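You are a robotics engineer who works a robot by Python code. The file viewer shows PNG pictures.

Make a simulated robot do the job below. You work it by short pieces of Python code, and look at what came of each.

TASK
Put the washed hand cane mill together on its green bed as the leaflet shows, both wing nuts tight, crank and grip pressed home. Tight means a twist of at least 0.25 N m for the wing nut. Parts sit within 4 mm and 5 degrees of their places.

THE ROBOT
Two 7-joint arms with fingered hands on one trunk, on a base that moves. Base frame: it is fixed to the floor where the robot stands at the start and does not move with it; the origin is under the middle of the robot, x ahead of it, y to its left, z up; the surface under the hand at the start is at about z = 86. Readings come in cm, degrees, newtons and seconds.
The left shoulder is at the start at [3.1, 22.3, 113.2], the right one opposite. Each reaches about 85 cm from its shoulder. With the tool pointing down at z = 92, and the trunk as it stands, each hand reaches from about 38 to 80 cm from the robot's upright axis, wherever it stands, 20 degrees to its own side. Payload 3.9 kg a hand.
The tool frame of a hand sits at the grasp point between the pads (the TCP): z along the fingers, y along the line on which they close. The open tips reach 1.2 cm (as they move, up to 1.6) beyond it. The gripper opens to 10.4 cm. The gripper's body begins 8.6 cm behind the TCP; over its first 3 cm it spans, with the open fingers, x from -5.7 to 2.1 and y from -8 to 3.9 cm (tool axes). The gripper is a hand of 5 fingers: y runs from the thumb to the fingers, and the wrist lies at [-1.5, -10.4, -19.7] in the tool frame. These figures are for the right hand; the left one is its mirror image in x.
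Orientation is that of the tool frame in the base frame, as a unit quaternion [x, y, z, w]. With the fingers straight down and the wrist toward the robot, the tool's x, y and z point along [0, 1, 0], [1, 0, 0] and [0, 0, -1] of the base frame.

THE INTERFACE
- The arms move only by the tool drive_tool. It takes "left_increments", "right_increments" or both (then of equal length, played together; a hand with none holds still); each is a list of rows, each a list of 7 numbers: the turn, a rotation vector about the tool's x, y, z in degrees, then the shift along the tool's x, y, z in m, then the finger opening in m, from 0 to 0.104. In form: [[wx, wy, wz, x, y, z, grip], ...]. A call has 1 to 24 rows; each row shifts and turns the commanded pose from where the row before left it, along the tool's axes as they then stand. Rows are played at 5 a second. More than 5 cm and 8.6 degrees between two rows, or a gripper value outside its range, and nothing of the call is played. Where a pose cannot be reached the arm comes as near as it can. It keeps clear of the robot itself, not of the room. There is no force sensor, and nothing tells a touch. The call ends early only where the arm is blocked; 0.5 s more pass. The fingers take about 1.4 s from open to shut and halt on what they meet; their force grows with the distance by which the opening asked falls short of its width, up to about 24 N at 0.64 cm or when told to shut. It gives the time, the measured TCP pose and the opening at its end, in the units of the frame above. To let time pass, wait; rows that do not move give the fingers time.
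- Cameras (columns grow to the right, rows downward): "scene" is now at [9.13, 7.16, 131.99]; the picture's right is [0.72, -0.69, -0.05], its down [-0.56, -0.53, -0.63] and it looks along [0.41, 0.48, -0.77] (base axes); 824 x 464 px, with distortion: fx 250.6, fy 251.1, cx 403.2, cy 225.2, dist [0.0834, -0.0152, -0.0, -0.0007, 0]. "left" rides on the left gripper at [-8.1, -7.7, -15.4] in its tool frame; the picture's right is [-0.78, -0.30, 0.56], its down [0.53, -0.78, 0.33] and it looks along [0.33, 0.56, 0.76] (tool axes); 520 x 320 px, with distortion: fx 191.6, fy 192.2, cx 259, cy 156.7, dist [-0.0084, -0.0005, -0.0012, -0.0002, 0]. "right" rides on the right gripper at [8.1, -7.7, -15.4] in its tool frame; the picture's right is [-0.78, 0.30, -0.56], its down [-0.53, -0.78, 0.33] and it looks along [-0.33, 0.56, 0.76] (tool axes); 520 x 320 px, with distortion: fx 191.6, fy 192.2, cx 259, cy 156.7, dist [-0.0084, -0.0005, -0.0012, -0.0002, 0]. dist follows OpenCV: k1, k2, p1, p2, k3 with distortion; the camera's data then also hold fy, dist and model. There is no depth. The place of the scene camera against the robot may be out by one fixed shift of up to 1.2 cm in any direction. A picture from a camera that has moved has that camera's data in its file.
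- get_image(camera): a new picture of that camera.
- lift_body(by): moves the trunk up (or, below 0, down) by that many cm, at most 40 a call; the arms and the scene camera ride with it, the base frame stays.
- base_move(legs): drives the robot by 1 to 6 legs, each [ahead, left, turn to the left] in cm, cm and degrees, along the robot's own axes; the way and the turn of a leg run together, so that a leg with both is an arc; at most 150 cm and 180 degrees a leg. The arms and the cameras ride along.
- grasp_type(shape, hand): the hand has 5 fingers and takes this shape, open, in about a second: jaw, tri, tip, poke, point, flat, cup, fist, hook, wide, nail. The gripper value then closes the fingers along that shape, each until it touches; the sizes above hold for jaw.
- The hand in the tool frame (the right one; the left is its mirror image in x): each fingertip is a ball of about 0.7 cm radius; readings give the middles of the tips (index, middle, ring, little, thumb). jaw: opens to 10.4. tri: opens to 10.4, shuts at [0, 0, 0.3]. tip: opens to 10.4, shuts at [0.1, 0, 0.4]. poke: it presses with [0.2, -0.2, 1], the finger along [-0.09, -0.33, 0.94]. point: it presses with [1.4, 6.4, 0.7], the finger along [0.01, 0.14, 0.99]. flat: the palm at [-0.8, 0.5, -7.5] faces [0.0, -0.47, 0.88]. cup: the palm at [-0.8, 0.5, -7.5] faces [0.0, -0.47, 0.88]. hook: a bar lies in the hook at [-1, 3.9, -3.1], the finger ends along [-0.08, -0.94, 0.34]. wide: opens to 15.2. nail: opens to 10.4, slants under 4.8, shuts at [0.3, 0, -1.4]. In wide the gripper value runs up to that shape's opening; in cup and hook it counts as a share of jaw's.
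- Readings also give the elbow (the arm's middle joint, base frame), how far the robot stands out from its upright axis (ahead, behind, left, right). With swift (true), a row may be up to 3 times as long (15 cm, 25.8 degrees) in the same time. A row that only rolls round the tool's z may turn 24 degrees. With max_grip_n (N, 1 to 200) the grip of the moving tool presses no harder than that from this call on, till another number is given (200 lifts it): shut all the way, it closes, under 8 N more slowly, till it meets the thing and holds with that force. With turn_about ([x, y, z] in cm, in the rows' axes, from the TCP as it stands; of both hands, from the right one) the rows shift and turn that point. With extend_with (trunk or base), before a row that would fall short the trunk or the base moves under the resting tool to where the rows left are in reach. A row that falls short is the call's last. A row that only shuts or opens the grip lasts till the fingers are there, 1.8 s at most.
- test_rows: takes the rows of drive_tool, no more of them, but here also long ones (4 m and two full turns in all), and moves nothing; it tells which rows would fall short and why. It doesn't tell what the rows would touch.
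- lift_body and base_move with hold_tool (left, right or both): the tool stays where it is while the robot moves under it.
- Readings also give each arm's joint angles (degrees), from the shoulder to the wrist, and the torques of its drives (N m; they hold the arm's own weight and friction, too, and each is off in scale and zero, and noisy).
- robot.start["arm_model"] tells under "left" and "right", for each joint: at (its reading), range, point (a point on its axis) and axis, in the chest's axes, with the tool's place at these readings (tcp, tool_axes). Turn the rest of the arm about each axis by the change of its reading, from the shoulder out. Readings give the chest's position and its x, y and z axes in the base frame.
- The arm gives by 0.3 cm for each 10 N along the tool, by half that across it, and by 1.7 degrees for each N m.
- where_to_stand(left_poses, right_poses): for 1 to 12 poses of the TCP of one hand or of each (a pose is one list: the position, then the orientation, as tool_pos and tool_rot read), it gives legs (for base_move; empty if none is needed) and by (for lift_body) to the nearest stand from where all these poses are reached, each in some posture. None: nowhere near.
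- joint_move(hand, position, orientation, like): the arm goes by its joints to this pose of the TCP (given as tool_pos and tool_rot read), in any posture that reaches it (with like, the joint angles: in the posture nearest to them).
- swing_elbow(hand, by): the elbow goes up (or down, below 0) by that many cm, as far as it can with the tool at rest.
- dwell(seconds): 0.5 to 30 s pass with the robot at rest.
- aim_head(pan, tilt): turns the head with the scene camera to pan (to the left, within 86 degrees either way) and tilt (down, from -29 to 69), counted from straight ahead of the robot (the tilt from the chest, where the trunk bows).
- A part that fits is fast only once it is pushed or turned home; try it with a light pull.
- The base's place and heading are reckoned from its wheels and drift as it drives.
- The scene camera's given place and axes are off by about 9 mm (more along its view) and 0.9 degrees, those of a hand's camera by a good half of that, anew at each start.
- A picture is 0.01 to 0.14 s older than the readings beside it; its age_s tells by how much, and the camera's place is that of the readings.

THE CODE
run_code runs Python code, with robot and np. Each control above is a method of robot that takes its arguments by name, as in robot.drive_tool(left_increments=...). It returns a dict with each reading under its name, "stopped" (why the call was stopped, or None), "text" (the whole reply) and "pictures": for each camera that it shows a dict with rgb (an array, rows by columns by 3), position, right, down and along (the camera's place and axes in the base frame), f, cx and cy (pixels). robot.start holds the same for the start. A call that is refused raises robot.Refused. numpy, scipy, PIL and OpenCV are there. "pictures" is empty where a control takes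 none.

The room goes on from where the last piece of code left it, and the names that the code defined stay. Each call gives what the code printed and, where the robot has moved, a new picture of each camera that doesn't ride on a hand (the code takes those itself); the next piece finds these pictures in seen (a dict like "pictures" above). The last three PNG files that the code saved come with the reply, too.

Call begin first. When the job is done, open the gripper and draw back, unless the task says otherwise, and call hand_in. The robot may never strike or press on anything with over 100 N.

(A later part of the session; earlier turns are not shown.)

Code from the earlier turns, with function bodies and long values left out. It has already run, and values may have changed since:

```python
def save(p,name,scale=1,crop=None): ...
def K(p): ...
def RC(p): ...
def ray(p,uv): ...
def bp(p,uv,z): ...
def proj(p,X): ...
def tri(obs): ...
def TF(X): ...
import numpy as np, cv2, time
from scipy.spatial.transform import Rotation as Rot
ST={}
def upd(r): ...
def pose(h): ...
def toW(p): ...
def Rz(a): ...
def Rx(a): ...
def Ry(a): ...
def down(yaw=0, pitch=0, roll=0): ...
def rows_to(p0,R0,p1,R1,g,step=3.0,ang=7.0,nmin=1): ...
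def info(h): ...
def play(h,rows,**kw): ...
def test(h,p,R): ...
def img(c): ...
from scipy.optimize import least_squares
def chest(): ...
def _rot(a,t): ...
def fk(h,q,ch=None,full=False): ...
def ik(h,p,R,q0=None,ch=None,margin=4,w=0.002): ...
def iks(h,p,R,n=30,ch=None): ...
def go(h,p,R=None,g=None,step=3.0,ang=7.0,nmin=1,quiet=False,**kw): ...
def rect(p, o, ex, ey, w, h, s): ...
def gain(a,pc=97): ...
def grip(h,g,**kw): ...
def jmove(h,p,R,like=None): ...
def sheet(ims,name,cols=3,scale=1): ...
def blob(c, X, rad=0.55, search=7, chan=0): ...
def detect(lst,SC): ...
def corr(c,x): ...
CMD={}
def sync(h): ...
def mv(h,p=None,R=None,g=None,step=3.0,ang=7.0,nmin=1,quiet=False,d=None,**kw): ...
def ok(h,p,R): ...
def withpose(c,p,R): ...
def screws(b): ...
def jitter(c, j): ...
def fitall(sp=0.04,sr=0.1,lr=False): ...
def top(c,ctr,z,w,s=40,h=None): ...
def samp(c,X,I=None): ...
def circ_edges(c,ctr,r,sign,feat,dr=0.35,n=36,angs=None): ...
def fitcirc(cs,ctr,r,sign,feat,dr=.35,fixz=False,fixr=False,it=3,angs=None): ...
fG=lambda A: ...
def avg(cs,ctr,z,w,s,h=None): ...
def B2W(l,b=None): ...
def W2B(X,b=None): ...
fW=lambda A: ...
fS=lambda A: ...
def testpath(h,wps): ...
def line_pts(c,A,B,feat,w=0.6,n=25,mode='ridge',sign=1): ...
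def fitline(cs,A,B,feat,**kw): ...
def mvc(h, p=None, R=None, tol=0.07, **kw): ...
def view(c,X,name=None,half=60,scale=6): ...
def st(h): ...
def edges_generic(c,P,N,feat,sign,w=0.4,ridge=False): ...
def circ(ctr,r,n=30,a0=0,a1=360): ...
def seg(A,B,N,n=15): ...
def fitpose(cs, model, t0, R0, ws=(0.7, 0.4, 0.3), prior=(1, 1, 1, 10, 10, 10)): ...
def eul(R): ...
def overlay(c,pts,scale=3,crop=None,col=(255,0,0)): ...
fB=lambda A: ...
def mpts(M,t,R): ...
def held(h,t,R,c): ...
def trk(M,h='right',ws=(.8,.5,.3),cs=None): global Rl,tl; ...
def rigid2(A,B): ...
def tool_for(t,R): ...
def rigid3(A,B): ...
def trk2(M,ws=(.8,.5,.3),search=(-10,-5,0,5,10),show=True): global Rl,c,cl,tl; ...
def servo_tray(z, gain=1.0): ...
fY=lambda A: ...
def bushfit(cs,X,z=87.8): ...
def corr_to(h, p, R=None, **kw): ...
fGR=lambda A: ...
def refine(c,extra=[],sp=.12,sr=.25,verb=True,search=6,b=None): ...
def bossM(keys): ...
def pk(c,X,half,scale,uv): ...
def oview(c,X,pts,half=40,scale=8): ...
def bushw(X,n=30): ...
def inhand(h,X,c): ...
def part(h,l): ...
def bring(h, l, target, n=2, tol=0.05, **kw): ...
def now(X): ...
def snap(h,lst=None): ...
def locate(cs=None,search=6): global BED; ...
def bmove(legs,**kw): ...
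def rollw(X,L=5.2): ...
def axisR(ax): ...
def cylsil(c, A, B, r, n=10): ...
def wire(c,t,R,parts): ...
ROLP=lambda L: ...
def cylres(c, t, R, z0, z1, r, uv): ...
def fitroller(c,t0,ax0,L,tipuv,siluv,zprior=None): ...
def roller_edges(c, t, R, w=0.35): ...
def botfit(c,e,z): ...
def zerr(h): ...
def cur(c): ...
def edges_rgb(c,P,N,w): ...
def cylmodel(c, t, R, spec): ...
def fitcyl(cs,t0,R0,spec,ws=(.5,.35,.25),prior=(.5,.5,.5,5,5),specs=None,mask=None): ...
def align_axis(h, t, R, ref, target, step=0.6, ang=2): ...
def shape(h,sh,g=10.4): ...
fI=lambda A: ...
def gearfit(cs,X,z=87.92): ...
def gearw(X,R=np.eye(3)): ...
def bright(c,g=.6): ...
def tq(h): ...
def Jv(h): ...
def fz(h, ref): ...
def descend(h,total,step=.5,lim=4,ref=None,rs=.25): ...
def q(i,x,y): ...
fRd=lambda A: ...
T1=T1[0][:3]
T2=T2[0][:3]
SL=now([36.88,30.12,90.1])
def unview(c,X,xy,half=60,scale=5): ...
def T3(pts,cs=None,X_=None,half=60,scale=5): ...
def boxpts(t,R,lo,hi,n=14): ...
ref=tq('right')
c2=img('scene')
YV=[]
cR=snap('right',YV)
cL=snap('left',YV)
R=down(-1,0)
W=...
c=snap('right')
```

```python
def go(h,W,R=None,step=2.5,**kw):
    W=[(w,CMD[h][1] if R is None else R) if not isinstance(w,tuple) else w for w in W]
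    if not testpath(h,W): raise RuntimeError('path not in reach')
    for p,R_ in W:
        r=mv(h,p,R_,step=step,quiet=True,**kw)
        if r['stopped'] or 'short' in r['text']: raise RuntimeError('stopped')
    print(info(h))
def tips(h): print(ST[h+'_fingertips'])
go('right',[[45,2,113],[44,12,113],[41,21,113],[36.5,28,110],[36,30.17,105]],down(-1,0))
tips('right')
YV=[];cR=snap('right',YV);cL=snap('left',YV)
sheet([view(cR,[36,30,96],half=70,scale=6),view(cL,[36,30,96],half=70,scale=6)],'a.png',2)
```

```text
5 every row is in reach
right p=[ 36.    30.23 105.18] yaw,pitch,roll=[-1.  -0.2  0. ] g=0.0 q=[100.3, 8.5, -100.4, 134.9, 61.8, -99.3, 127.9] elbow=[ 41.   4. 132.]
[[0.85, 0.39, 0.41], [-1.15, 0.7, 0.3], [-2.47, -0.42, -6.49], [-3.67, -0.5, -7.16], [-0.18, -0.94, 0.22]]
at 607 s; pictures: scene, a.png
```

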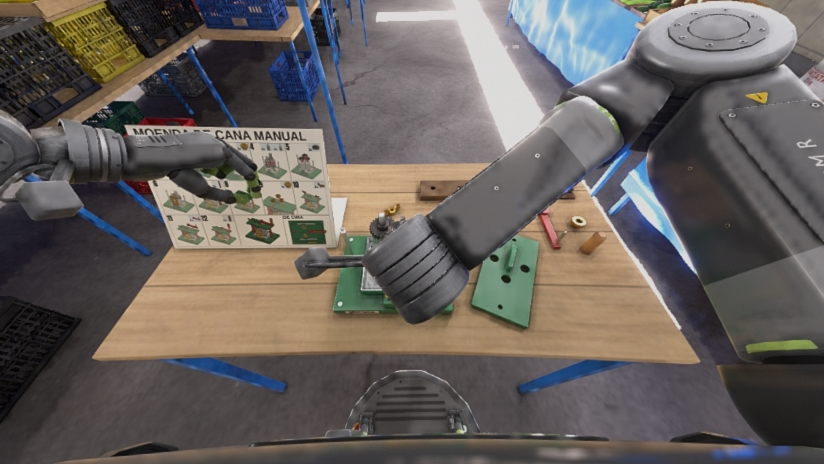

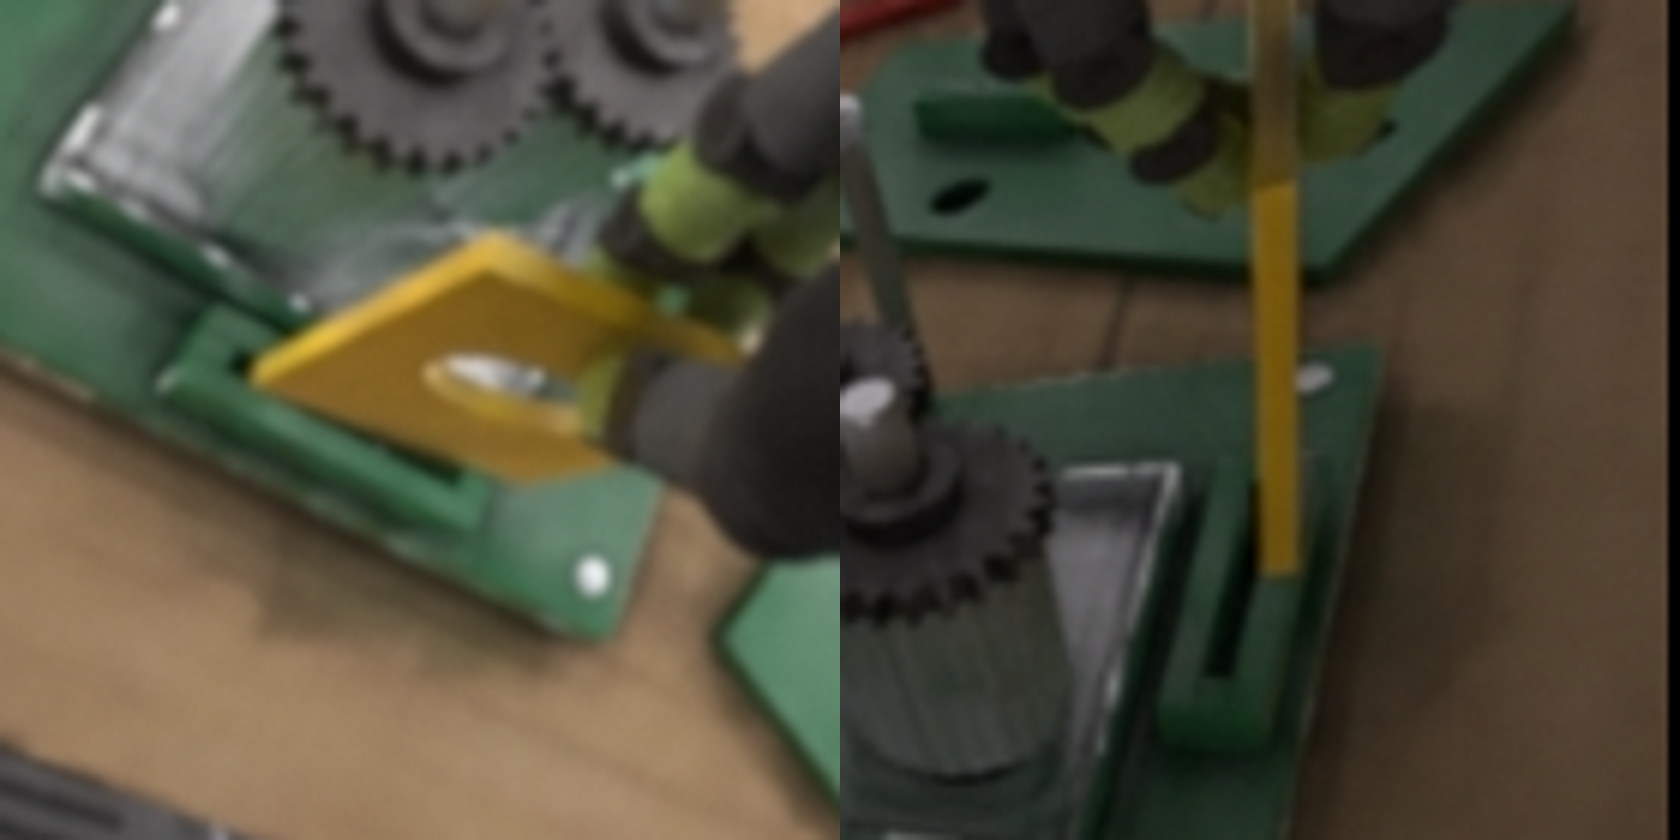

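```python
X=[36,30,96]
def pnp(obs,t0,R0,extra0=(),lf=None,prior=None):
    def res(x):
        R=Rot.from_rotvec(x[3:6],degrees=True).as_matrix()@R0;t=t0+x[:3]
        r=[proj(c,R@(np.array(lf(l,x[6:]) if lf else l,float))+t)-uv for c,l,uv in obs]
        return np.concatenate(r+([x[:6]/np.array(prior)] if prior is not None else []))
    f=least_squares(res,np.r_[np.zeros(6),extra0],loss='soft_l1');x=f.x
    return t0+x[:3],Rot.from_rotvec(x[3:6],degrees=True).as_matrix()@R0,x[6:],np.abs(f.fun).max().round(2)
U=lambda c,p:unview(c,X,p,70,6)
obs=[(cR,(1,1,0),U(cR,(497,230))),(cR,(-1,1,0),U(cR,(490,266))),(cR,(1,1,-1),U(cR,(253,357))),(cR,(-1,1,-1),U(cR,(252,385))),(cR,(-1,-1,-1),U(cR,(528,484))),
(cL,(1,1,0),U(cL,(1253,187))),(cL,(-1,1,0),U(cL,(1297,181))),(cL,(1,1,-1),U(cL,(1259,576))),(cL,(-1,1,-1),U(cL,(1297,573)))]
t,R,e,m=pnp(obs,np.array([36,30.2,106.3]),np.eye(3),[.3,11.7],lambda l,e:(l[0]*e[0],l[1]*3.45,l[2]*e[1]))
print(t.round(2),Rot.from_matrix(R).as_rotvec(degrees=True).round(1),e.round(2),m)
# silhouette refinement for a box
def boxfit(cs,t,R,lo,hi,feat,ws=(5,3,2.5),prior=(.5,.5,.5,5,5,5),dims=None,mask=None):
    from scipy.ndimage import gaussian_filter1d as gf, map_coordinates as mc
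    lo=np.array(lo,float);hi=np.array(hi,float);t0=np.array(t,float);R0=R.copy();nd=0 if dims is None else len(dims)
    x=np.zeros(6+nd)
    def T(x):
        l,h_=lo.copy(),hi.copy()
        for k in range(nd):
            l+=np.array(dims[k][0])*x[6+k];h_+=np.array(dims[k][1])*x[6+k]
        return t0+x[:3],Rot.from_rotvec(x[3:6],degrees=True).as_matrix()@R0,l,h_
    for w in ws:
        t,R,l,h_=T(x);E=[]
        for ci,c in enumerate(cs):
            F=feat(c['rgb'].astype('f'));cl=R.T@(c['position']-t)
            vis={(i,s):(cl[i]<l[i] if s==0 else cl[i]>h_[i]) for i in range(3) for s in (0,1)}
            cen=proj(c,t+R@((l+h_)/2))
            for ax in range(3):
                o=[i for i in range(3) if i!=ax]
                for a in (0,1):
                    for b in (0,1):
                        if vis[o[0],a]==vis[o[1],b]:continue
                        Q=np.zeros((16,3));Q[:,ax]=np.linspace(.08,.92,16);Q[:,o[0]]=a;Q[:,o[1]]=b
                        uv=proj(c,(l+Q*(h_-l))@R.T+t)
                        if np.linalg.norm(uv[-1]-uv[0])<8:continue
                        tg=np.gradient(uv,axis=0);tg/=np.linalg.norm(tg,axis=1)[:,None];n=np.c_[-tg[:,1],tg[:,0]]
                        n*=np.sign(((uv-cen)*n).sum(1).mean())
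                        ss=np.linspace(-w,w,41);S_=uv[:,None,:]+ss[None,:,None]*n[:,None,:]
                        v=mc(F,[S_[...,1],S_[...,0]],order=1,mode='nearest');g=-gf(v,.6/(ss[1]-ss[0]),axis=1,order=1)/(ss[1]-ss[0])
                        k=g.argmax(1);gm=g.max(1);good=(k>1)&(k<39)&(gm>5)
                        if mask is not None: good&=mask(ci,Q)
                        if good.sum()>2:E.append((c,Q[good],S_[np.arange(16),k][good],n[good]))
        def res(x):
            t,R,l,h_=T(x);return np.r_[np.concatenate([((proj(c,(l+Q*(h_-l))@R.T+t)-uv)*n).sum(1) for c,Q,uv,n in E]),.5*x[:6]/np.array(prior),x[6:]]
        f=least_squares(res,x,loss='cauchy',f_scale=.4);x=f.x
    t,R,l,h_=T(x);return t,R,l,h_,(len(f.fun)-6-nd,np.median(np.abs(f.fun[:-6-nd])).round(2))
t,R,l,h_,qq=boxfit(YV,t,R,[-e[0],-3.45,-e[1]],[e[0],3.45,0],fY,dims=[([-1,0,0],[1,0,0]),([0,0,-1],[0,0,0])],mask=lambda ci,Q:(Q[:,2]<.7)|(Q[:,1]>.75))
print(t.round(2),Rot.from_matrix(R).as_rotvec(degrees=True).round(1),l.round(2),h_.round(2),qq)
YL,YH=l,h_;tY,RY=t,R
SLP=boxpts(SL,Rz(-.94),[-.35,-3.55,0],[.35,3.55,0])
sheet([oview(c,X,[boxpts(t,R,l,h_),SLP],half=70,scale=6) for c in YV],'a.png',2)
```

```text
[ 35.93  30.1  106.3 ] [ 1.2 -0.1  7.8] [ 0.29 11.56] 1.69
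[ 35.76  30.16 106.66] [ 1.8 -0.3  7.2] [ -0.29  -3.45 -11.27] [0.29 3.45 0.  ] (74, np.float64(0.12))
at 607 s; pictures: a.png
```

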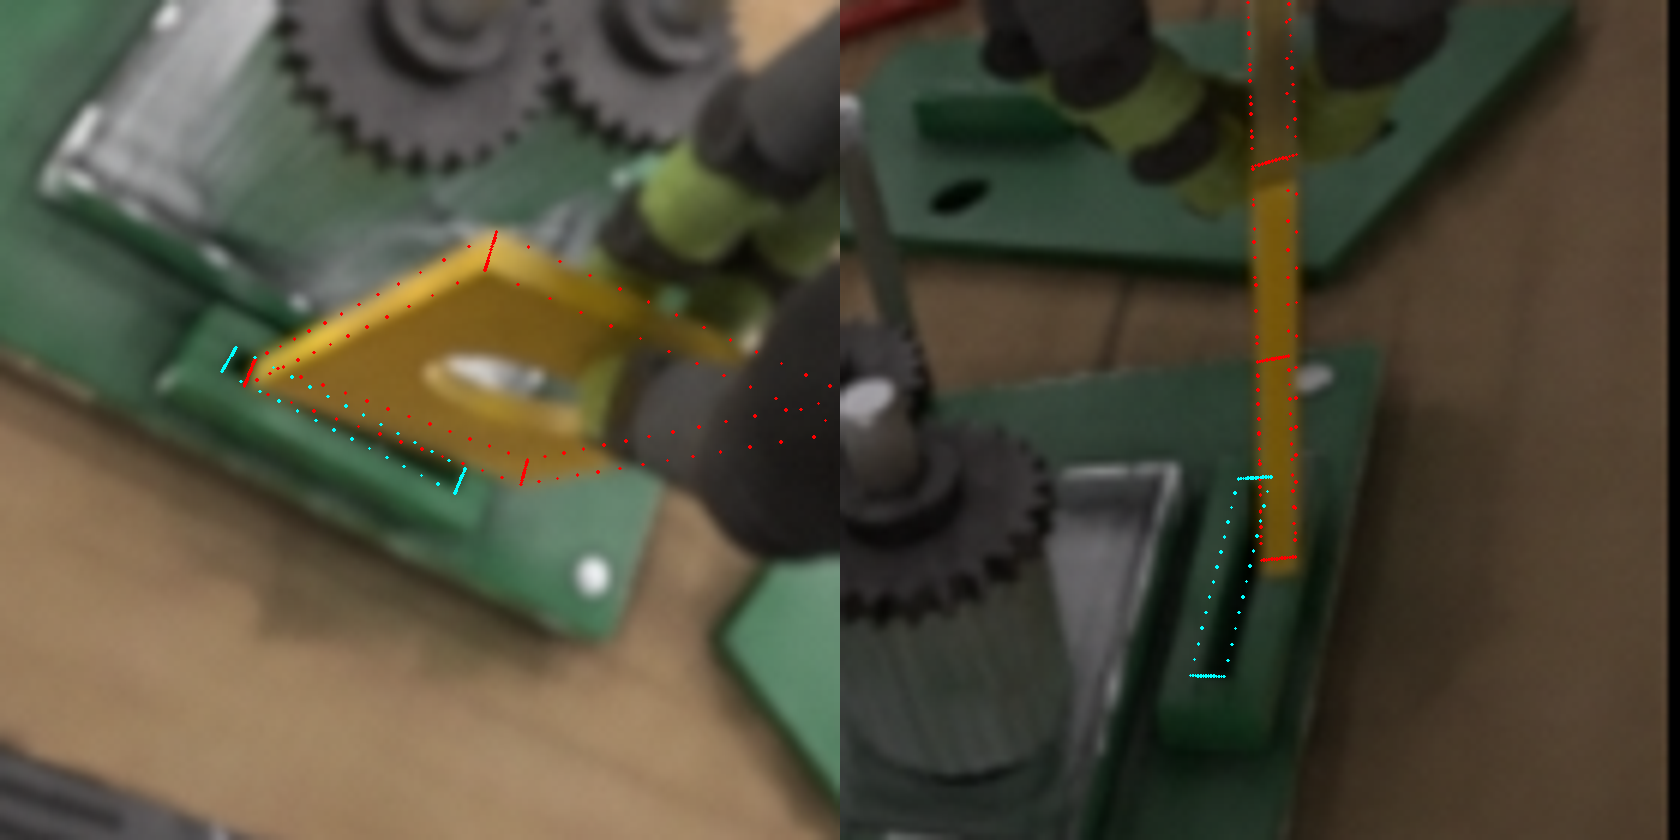

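```python
t,R,e,m=pnp(obs,np.array([36,30.2,106.3]),np.eye(3),[.3,11.7],lambda l,e:(l[0]*e[0],l[1]*3.45,l[2]*e[1]))
HY=11.6
tl,Rl=held('right',t+R@[0,0,-HY],R,cR)
def place(h,tl,Rl,t,R,step=1.5,ang=3,n=2):
    # command the hand so that the held frame (tl,Rl) reads at (t,R)
    for i in range(n):
        p,Rh=pose(h);Rw=R@Rl.T;pw=np.array(t)-Rw@tl
        pc,Rc=CMD[h];dR=Rw@Rh.T
        if i and np.linalg.norm(p+Rh@tl-t)<.05 and np.degrees(Rot.from_matrix(dR).magnitude())<.3:break
        r=mv(h,pc+pw-p,dR@Rc,step=step,ang=ang,quiet=True)
    p,Rh=pose(h);print('held at',(p+Rh@tl).round(2),'off',(p+Rh@tl-t).round(2),Rot.from_matrix(Rh@Rl@R.T).as_rotvec(degrees=True).round(1))
RB=Rz(-.94)
place('right',tl,Rl,np.array([SL[0]-.05,SL[1],91.1]),RB)
tips('right')
YV=[];cR=snap('right',YV);cL=snap('left',YV)
def hp(h,tl,Rl):
    p,Rh=pose(h);return p+Rh@tl,Rh@Rl
t,R=hp('right',tl,Rl);X=[36.8,30.2,93]
sheet([oview(c,X,[boxpts(t,R,[-.29,-3.45,0],[.29,3.45,HY],8),SLP[::2]],half=55,scale=8) for c in YV]+[oview(c,X,[],half=55,scale=8) for c in YV],'a.png',2)
```

```text
held at [36.82 30.2  91.12] off [0.08 0.04 0.02] [ 0.1 -0.1  0.3]
[[0.85, 0.39, 0.41], [-1.15, 0.7, 0.3], [-2.47, -0.42, -6.49], [-3.67, -0.5, -7.16], [-0.18, -0.94, 0.22]]
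at 608 s; pictures: scene, a.png
```

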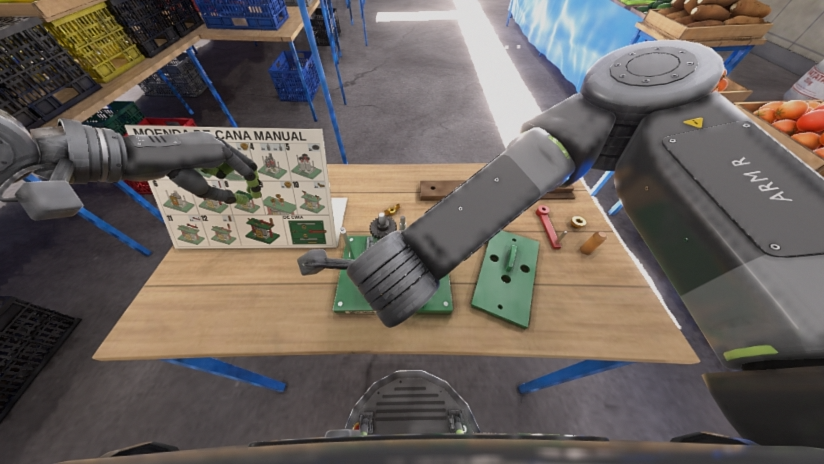

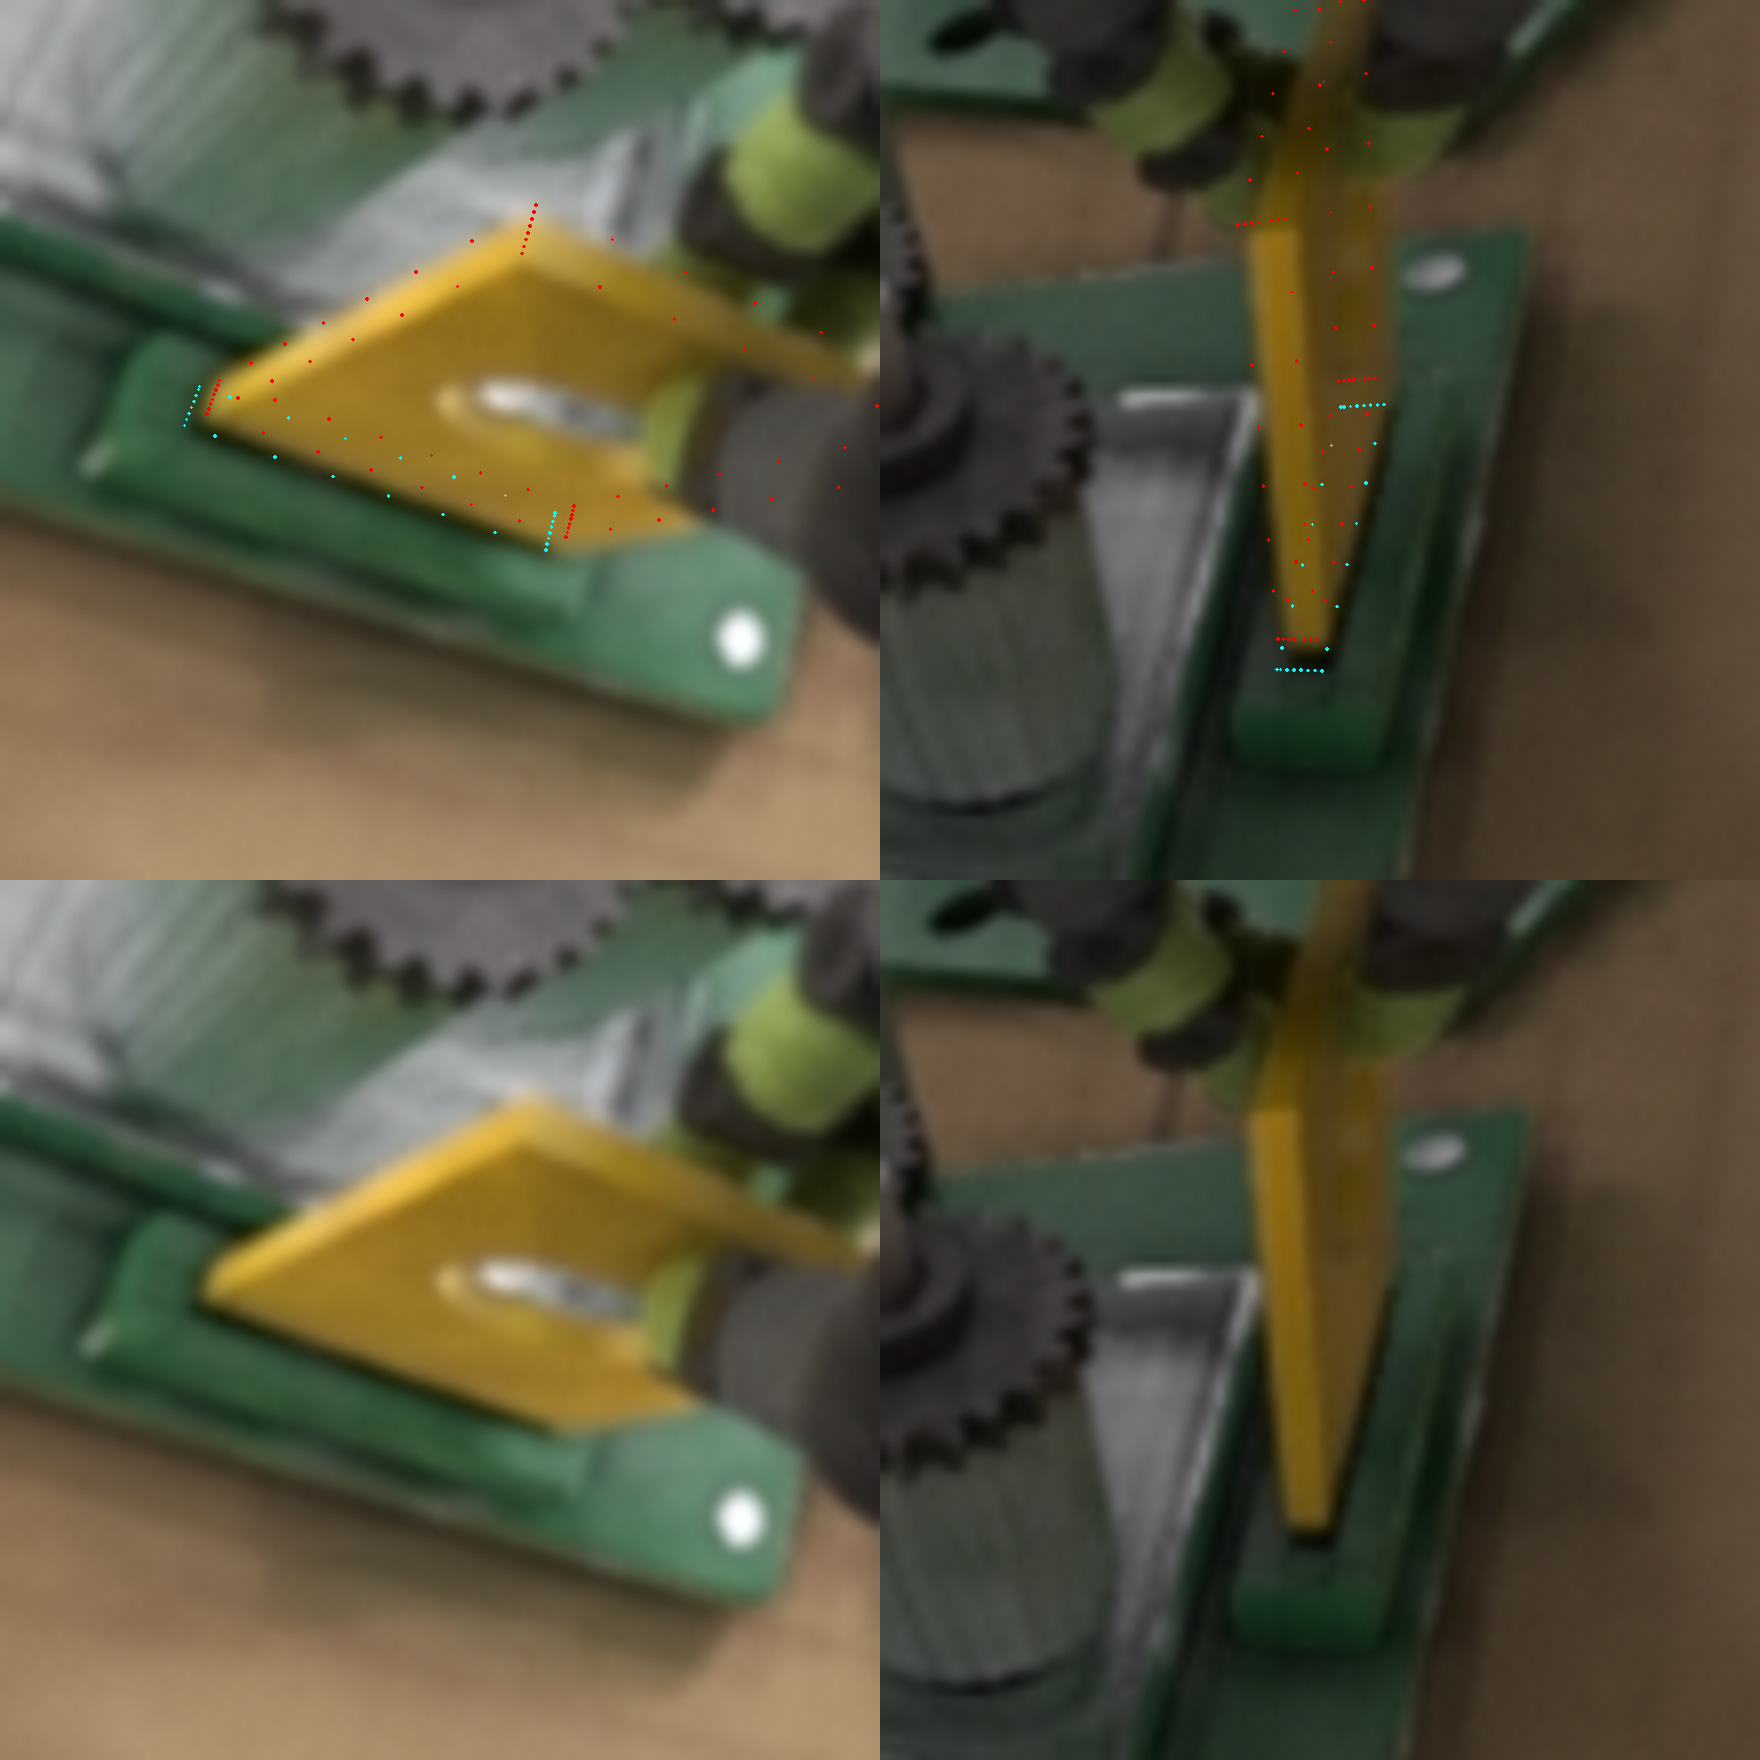

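```python
place('right',tl,Rl,np.array([SL[0]+.05,SL[1],90.7]),Rz(0.3))
F=descend('right',1.6,step=.4,lim=3.5)
YV=[];cR=snap('right',YV);cL=snap('left',YV)
t,R=hp('right',tl,Rl);print(t.round(2))
sheet([oview(c,X,[],half=55,scale=8) for c in YV],'a.png',2)
```

```text
held at [36.71 30.24 90.62] off [-0.13  0.07 -0.08] [-0.1 -0.   0.1]
  z=100.73 lag=0.04 F=0.0 g=0.0
  z=100.36 lag=0.07 F=-0.1 g=0.0
  z=99.91 lag=0.02 F=1.2 g=0.0
  z=99.43 lag=-0.06 F=-1.0 g=0.0
[36.78 30.11 88.96]
at 614 s; pictures: scene, a.png
```

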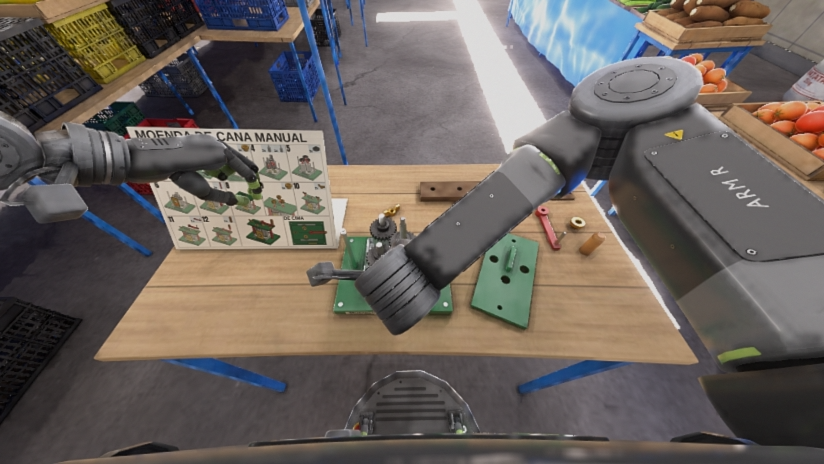

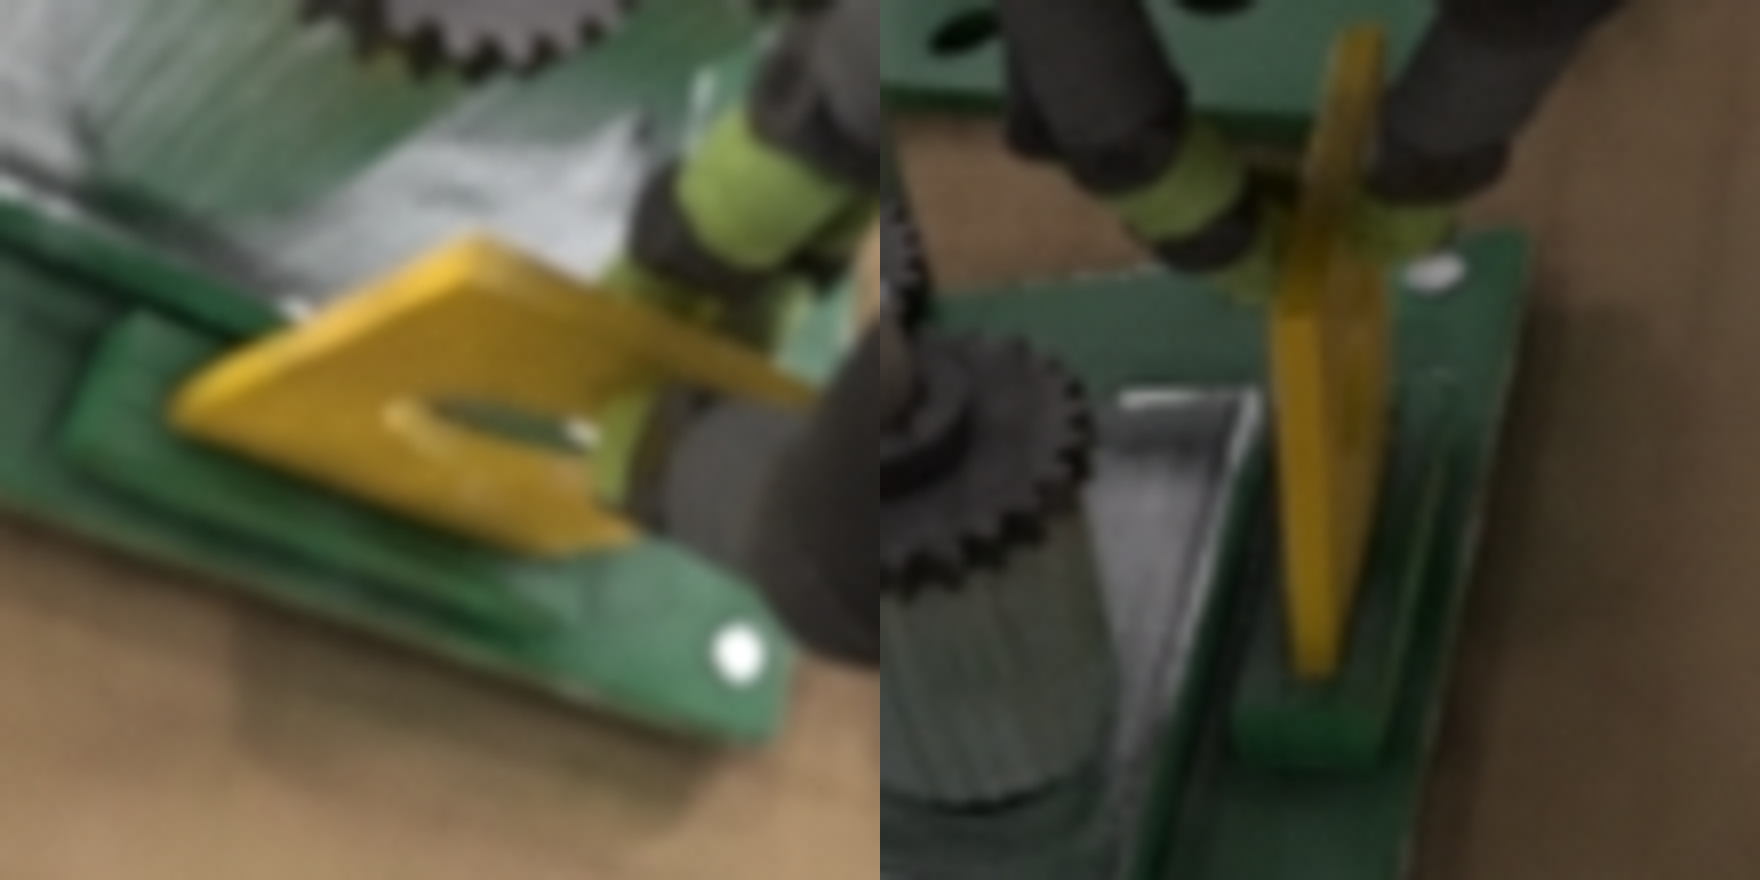

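```python
F=descend('right',1.8,step=.3,lim=3.5)
t,R=hp('right',tl,Rl);print(t.round(2));tips('right')
YV=[];cR=snap('right',YV);cL=snap('left',YV)
sheet([oview(c,X,[boxpts(t,R,[-.29,-3.45,0],[.29,3.45,HY],8)],half=55,scale=8) for c in YV],'a.png',2)
```

```text
z=99.12 lag=-0.01 F=2.4 g=0.0
  z=99.13 lag=0.30 F=1.5 g=0.0
  z=98.71 lag=0.18 F=2.3 g=0.0
  z=98.45 lag=0.22 F=3.3 g=0.0
  z=98.40 lag=0.47 F=9.7 g=0.0
[36.73 30.08 87.93]
[[0.85, 0.39, 0.41], [-0.94, 0.71, 0.29], [-2.47, -0.42, -6.49], [-3.67, -0.5, -7.16], [-0.07, -0.98, 0.4]]
at 618 s; pictures: scene, a.png
```

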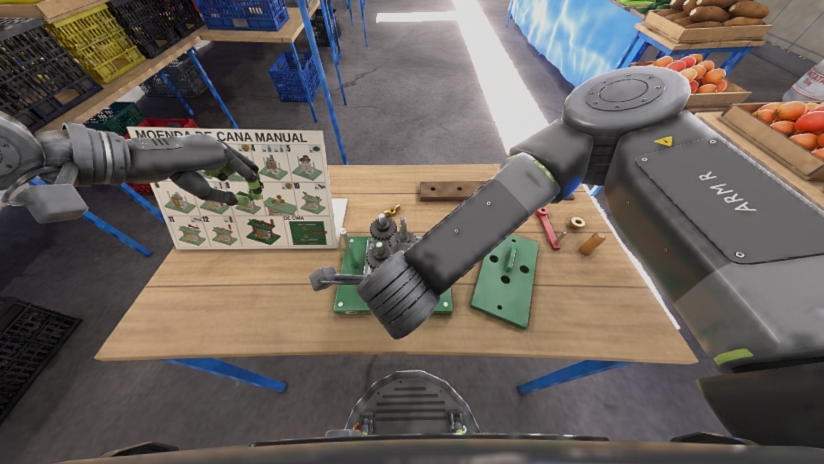

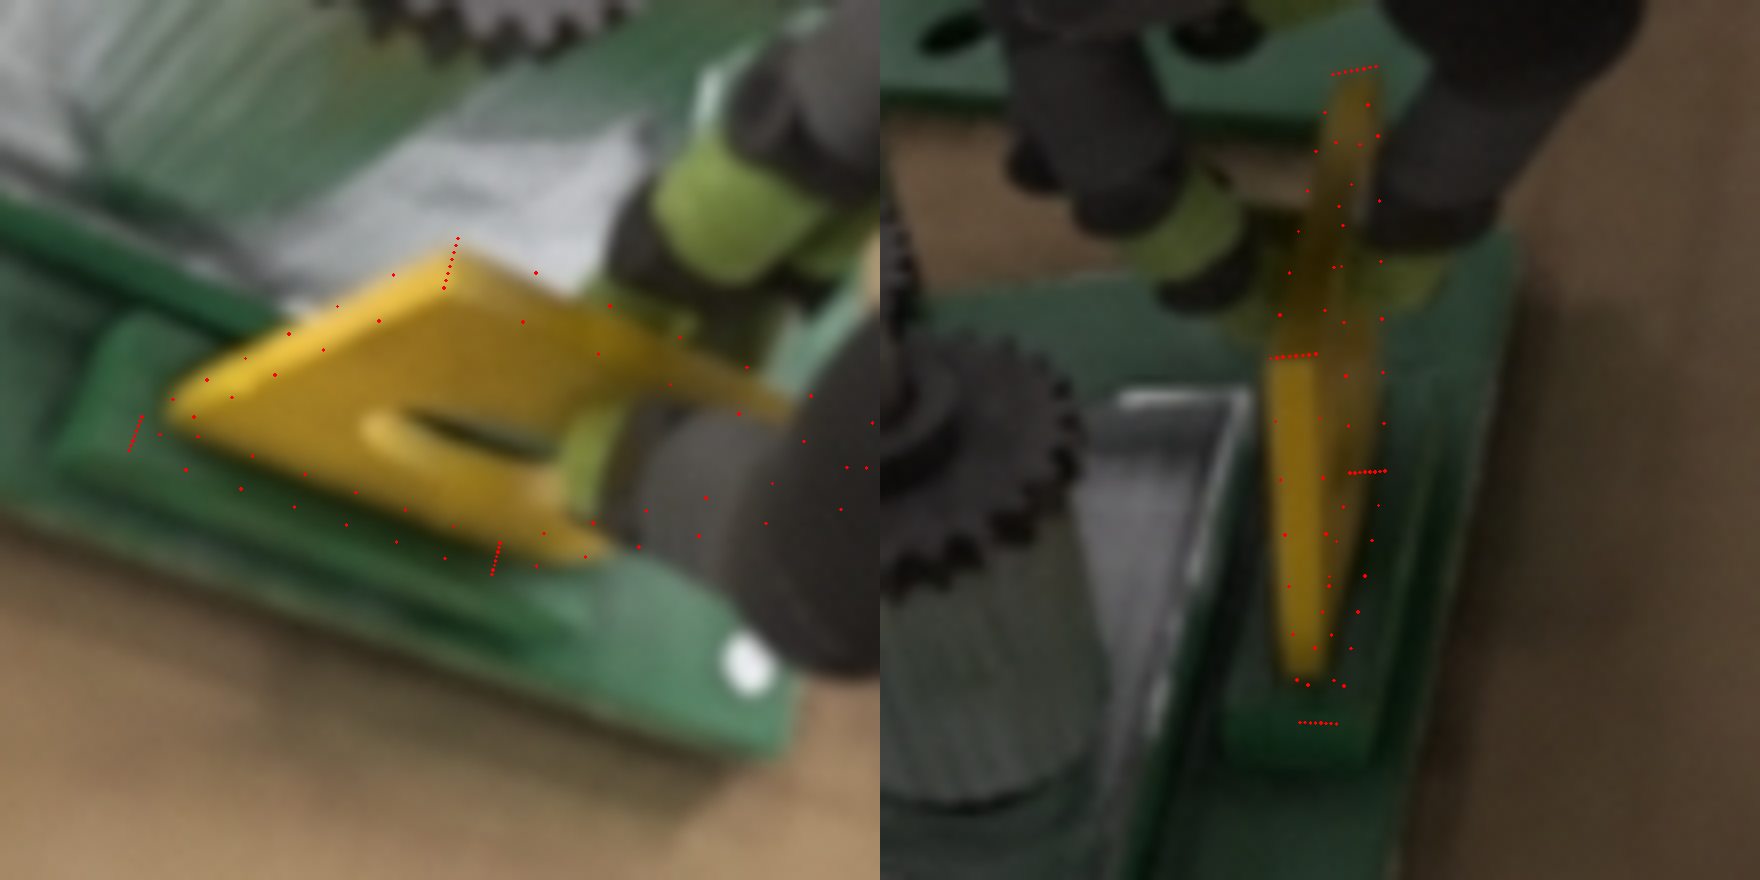

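```python
mv('right',d=[0,0,.3],quiet=True)
grip('right',2.0);upd(robot.dwell(seconds=.6))
mv('right',d=[0,0,4],step=1)
mv('right',[37,29,110],down(0,0),step=2)
YV=[];cR=snap('right',YV);cL=snap('left',YV)
t=np.array([SL[0],SL[1],87.85]);R=Rz(-.94)
sheet([oview(c,X,[boxpts(t,R,[-.29,-3.45,2.2],[.29,3.45,HY],8)],half=55,scale=8) for c in YV],'a.png',2)
```

```text
right p=[ 36.84  30.11 102.32] yaw,pitch,roll=[-8.3 -0.1 -1.2] g=2.12 q=[97.5, 5.4, -104.0, 130.7, 61.3, -101.9, 134.0] elbow=[ 42.   5. 130.] err [ 0.09 -0.04  0.18] [0.2 0.3 0.2]
right p=[ 37.04  29.05 110.17] yaw,pitch,roll=[ 0.2 -0.2  0.1] g=2.12 q=[105.4, 14.2, -93.2, 135.5, 69.3, -98.9, 120.7] elbow=[ 40.   1. 135.] err [0.04 0.05 0.17] [0.1 0.2 0.2]
at 623 s; pictures: scene, a.png
```

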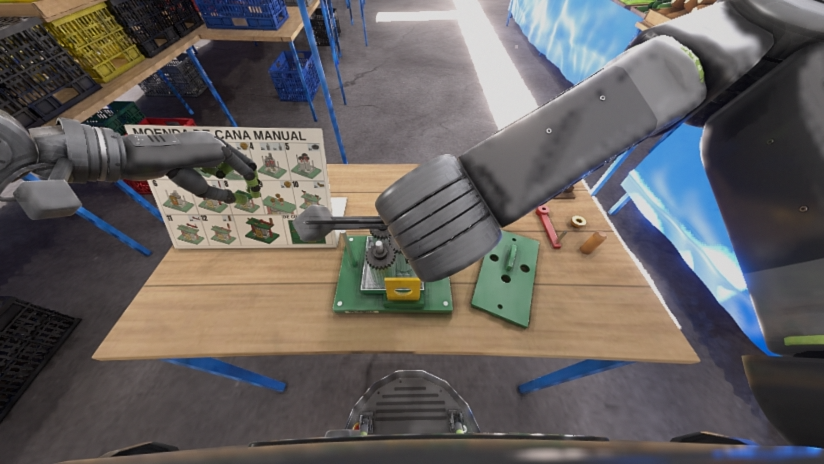

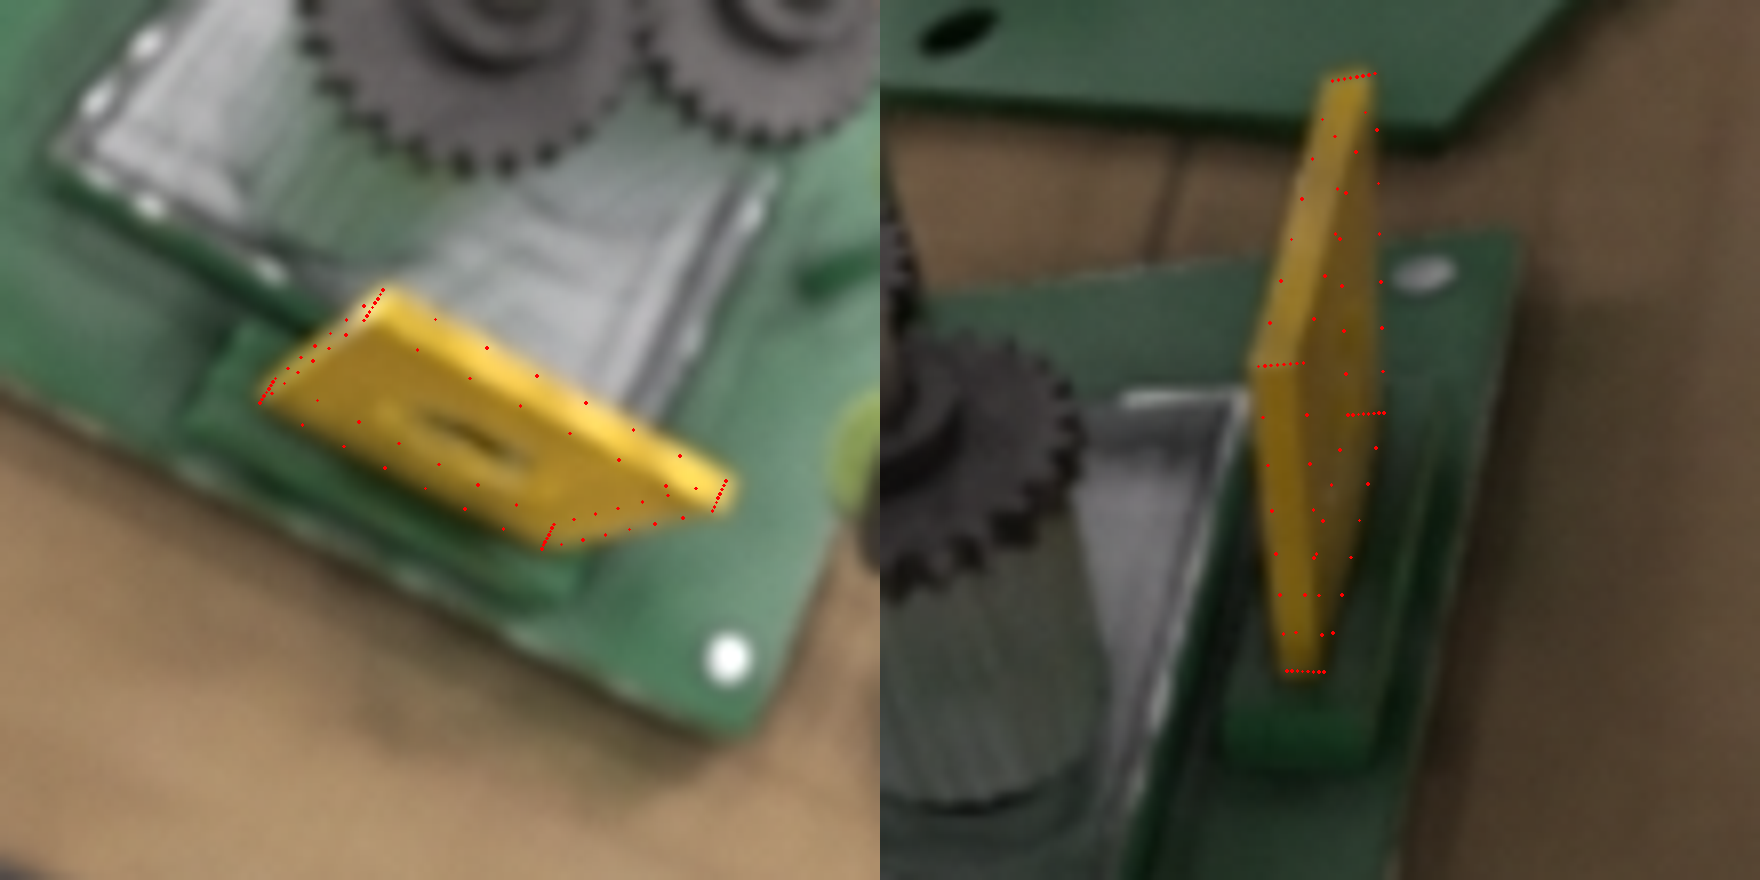

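```python
go('right',[[41,21,113],[45,12,113],[58,-2,111]],down(0,0),step=4)
TV=[];snap('right',TV)
go('right',[[66,-12,108]],down(0,10),step=4);snap('right',TV)
go('right',[[72,-9,106]],down(0,5),step=4);snap('right',TV)
print(fRd(np.array([[200.,50,50]])))
sheet([view(c,[73.7,-6.5,94],half=60,scale=5) for c in TV],'a.png',3)
```

```text
4 every row is in reach
right p=[ 58.17  -2.03 110.95] yaw,pitch,roll=[ 0.2 -0.2  0.1] g=2.13 q=[99.0, 65.9, -94.0, 108.3, 68.5, -66.3, 47.8] elbow=[ 24. -23. 129.]
1 every row is in reach
right p=[ 66.   -11.96 107.88] yaw,pitch,roll=[0.3 9.5 0.3] g=2.13 q=[94.2, 67.1, -97.0, 88.5, 69.8, -44.4, 31.3] elbow=[ 24. -23. 127.]
1 every row is in reach
right p=[ 72.25  -8.92 105.68] yaw,pitch,roll=[-0.1  5.   0.5] g=2.13 q=[92.0, 51.9, -97.4, 69.9, 76.4, -45.6, 26.0] elbow=[ 31. -18. 127.]
[200.]
at 631 s; pictures: scene, a.png
```

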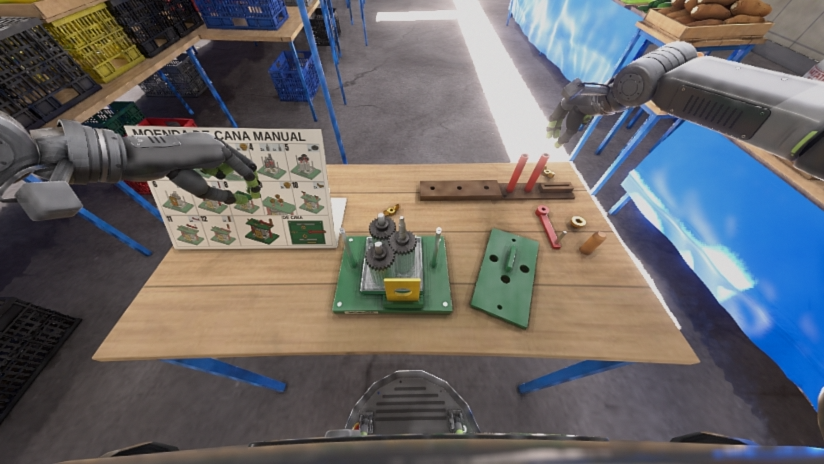

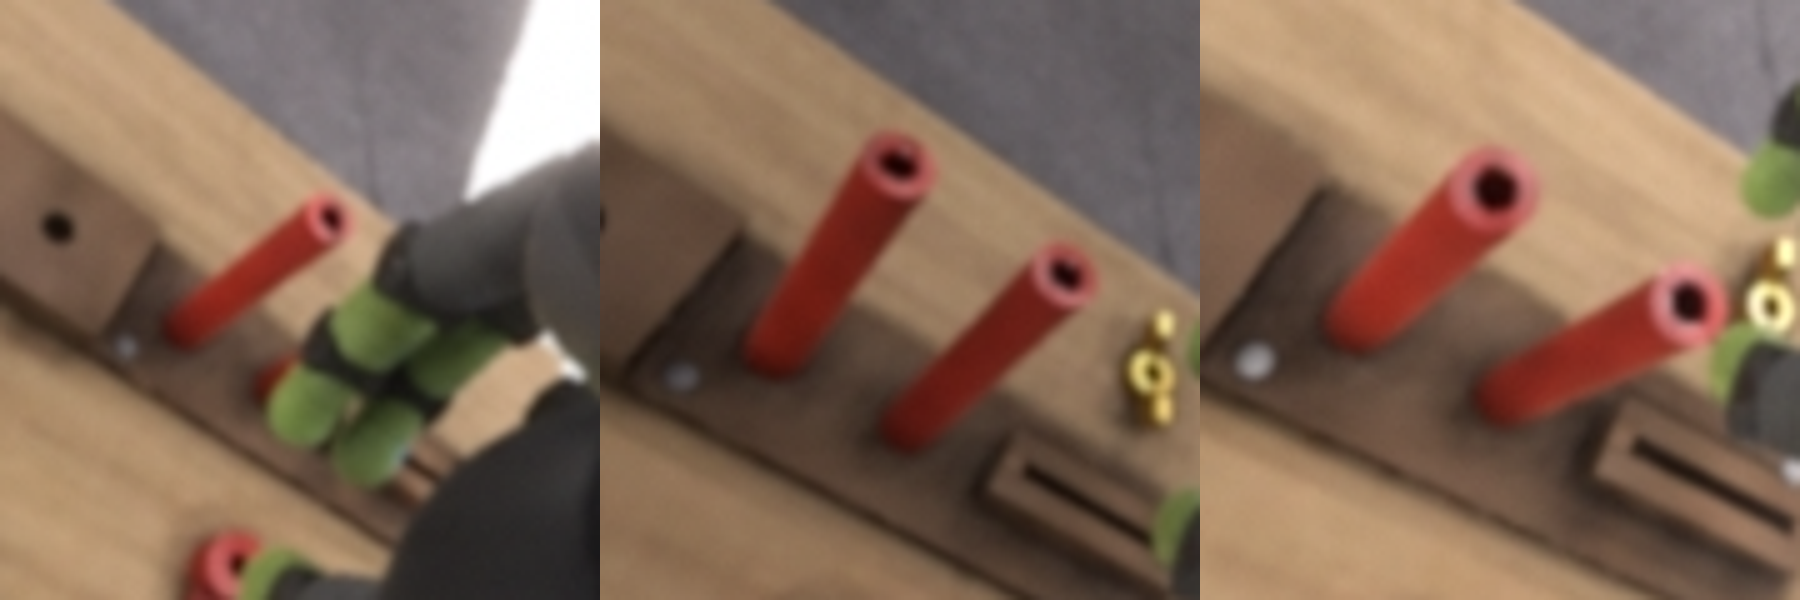

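```python
fRR=lambda A:A[...,0]-(A[...,1]+A[...,2])/2
X=[73.7,-6.5,94]
print(T3([(331,217),(898,164),(1495,189)],TV));print(T3([None,(1066,273),(1688,302)],TV))
for T_,cs in ((T1,TV),(T2,TV[1:])):
    x,m=fitcirc(cs,[T_[0],T_[1],99.9],.5,1,fRd,dr=.25);print('bore',x.round(2),m.round(3))
    for r_ in (.9,1.0):
      for L in (13,13.4):
        t,R,qq=fitcyl(cs,x[:3],np.eye(3),[('sil',-L+.5,-1.5,r_),('near',-L,r_)]) if False else (None,None,None)
sheet([oview(c,X,[wire(c,np.array([T_[0],T_[1],99.9]),np.eye(3),[(-13.3,0,.95)]) for T_ in (T1,T2)],half=60,scale=5) for c in TV],'a.png',3)
```

```text
(array([73.74, -3.98, 99.81]), [array([ 0.09, -0.14]), array([0.2 , 0.26]), array([-0.41, -0.07])])
(array([73.65, -9.47, 99.92]), [array([-0.02,  0.01]), array([ 0.03, -0.01])])
bore [73.75 -4.03 99.8   0.47] 0.042
bore [73.65 -9.52 99.85  0.47] 0.037
at 631 s; pictures: a.png
```

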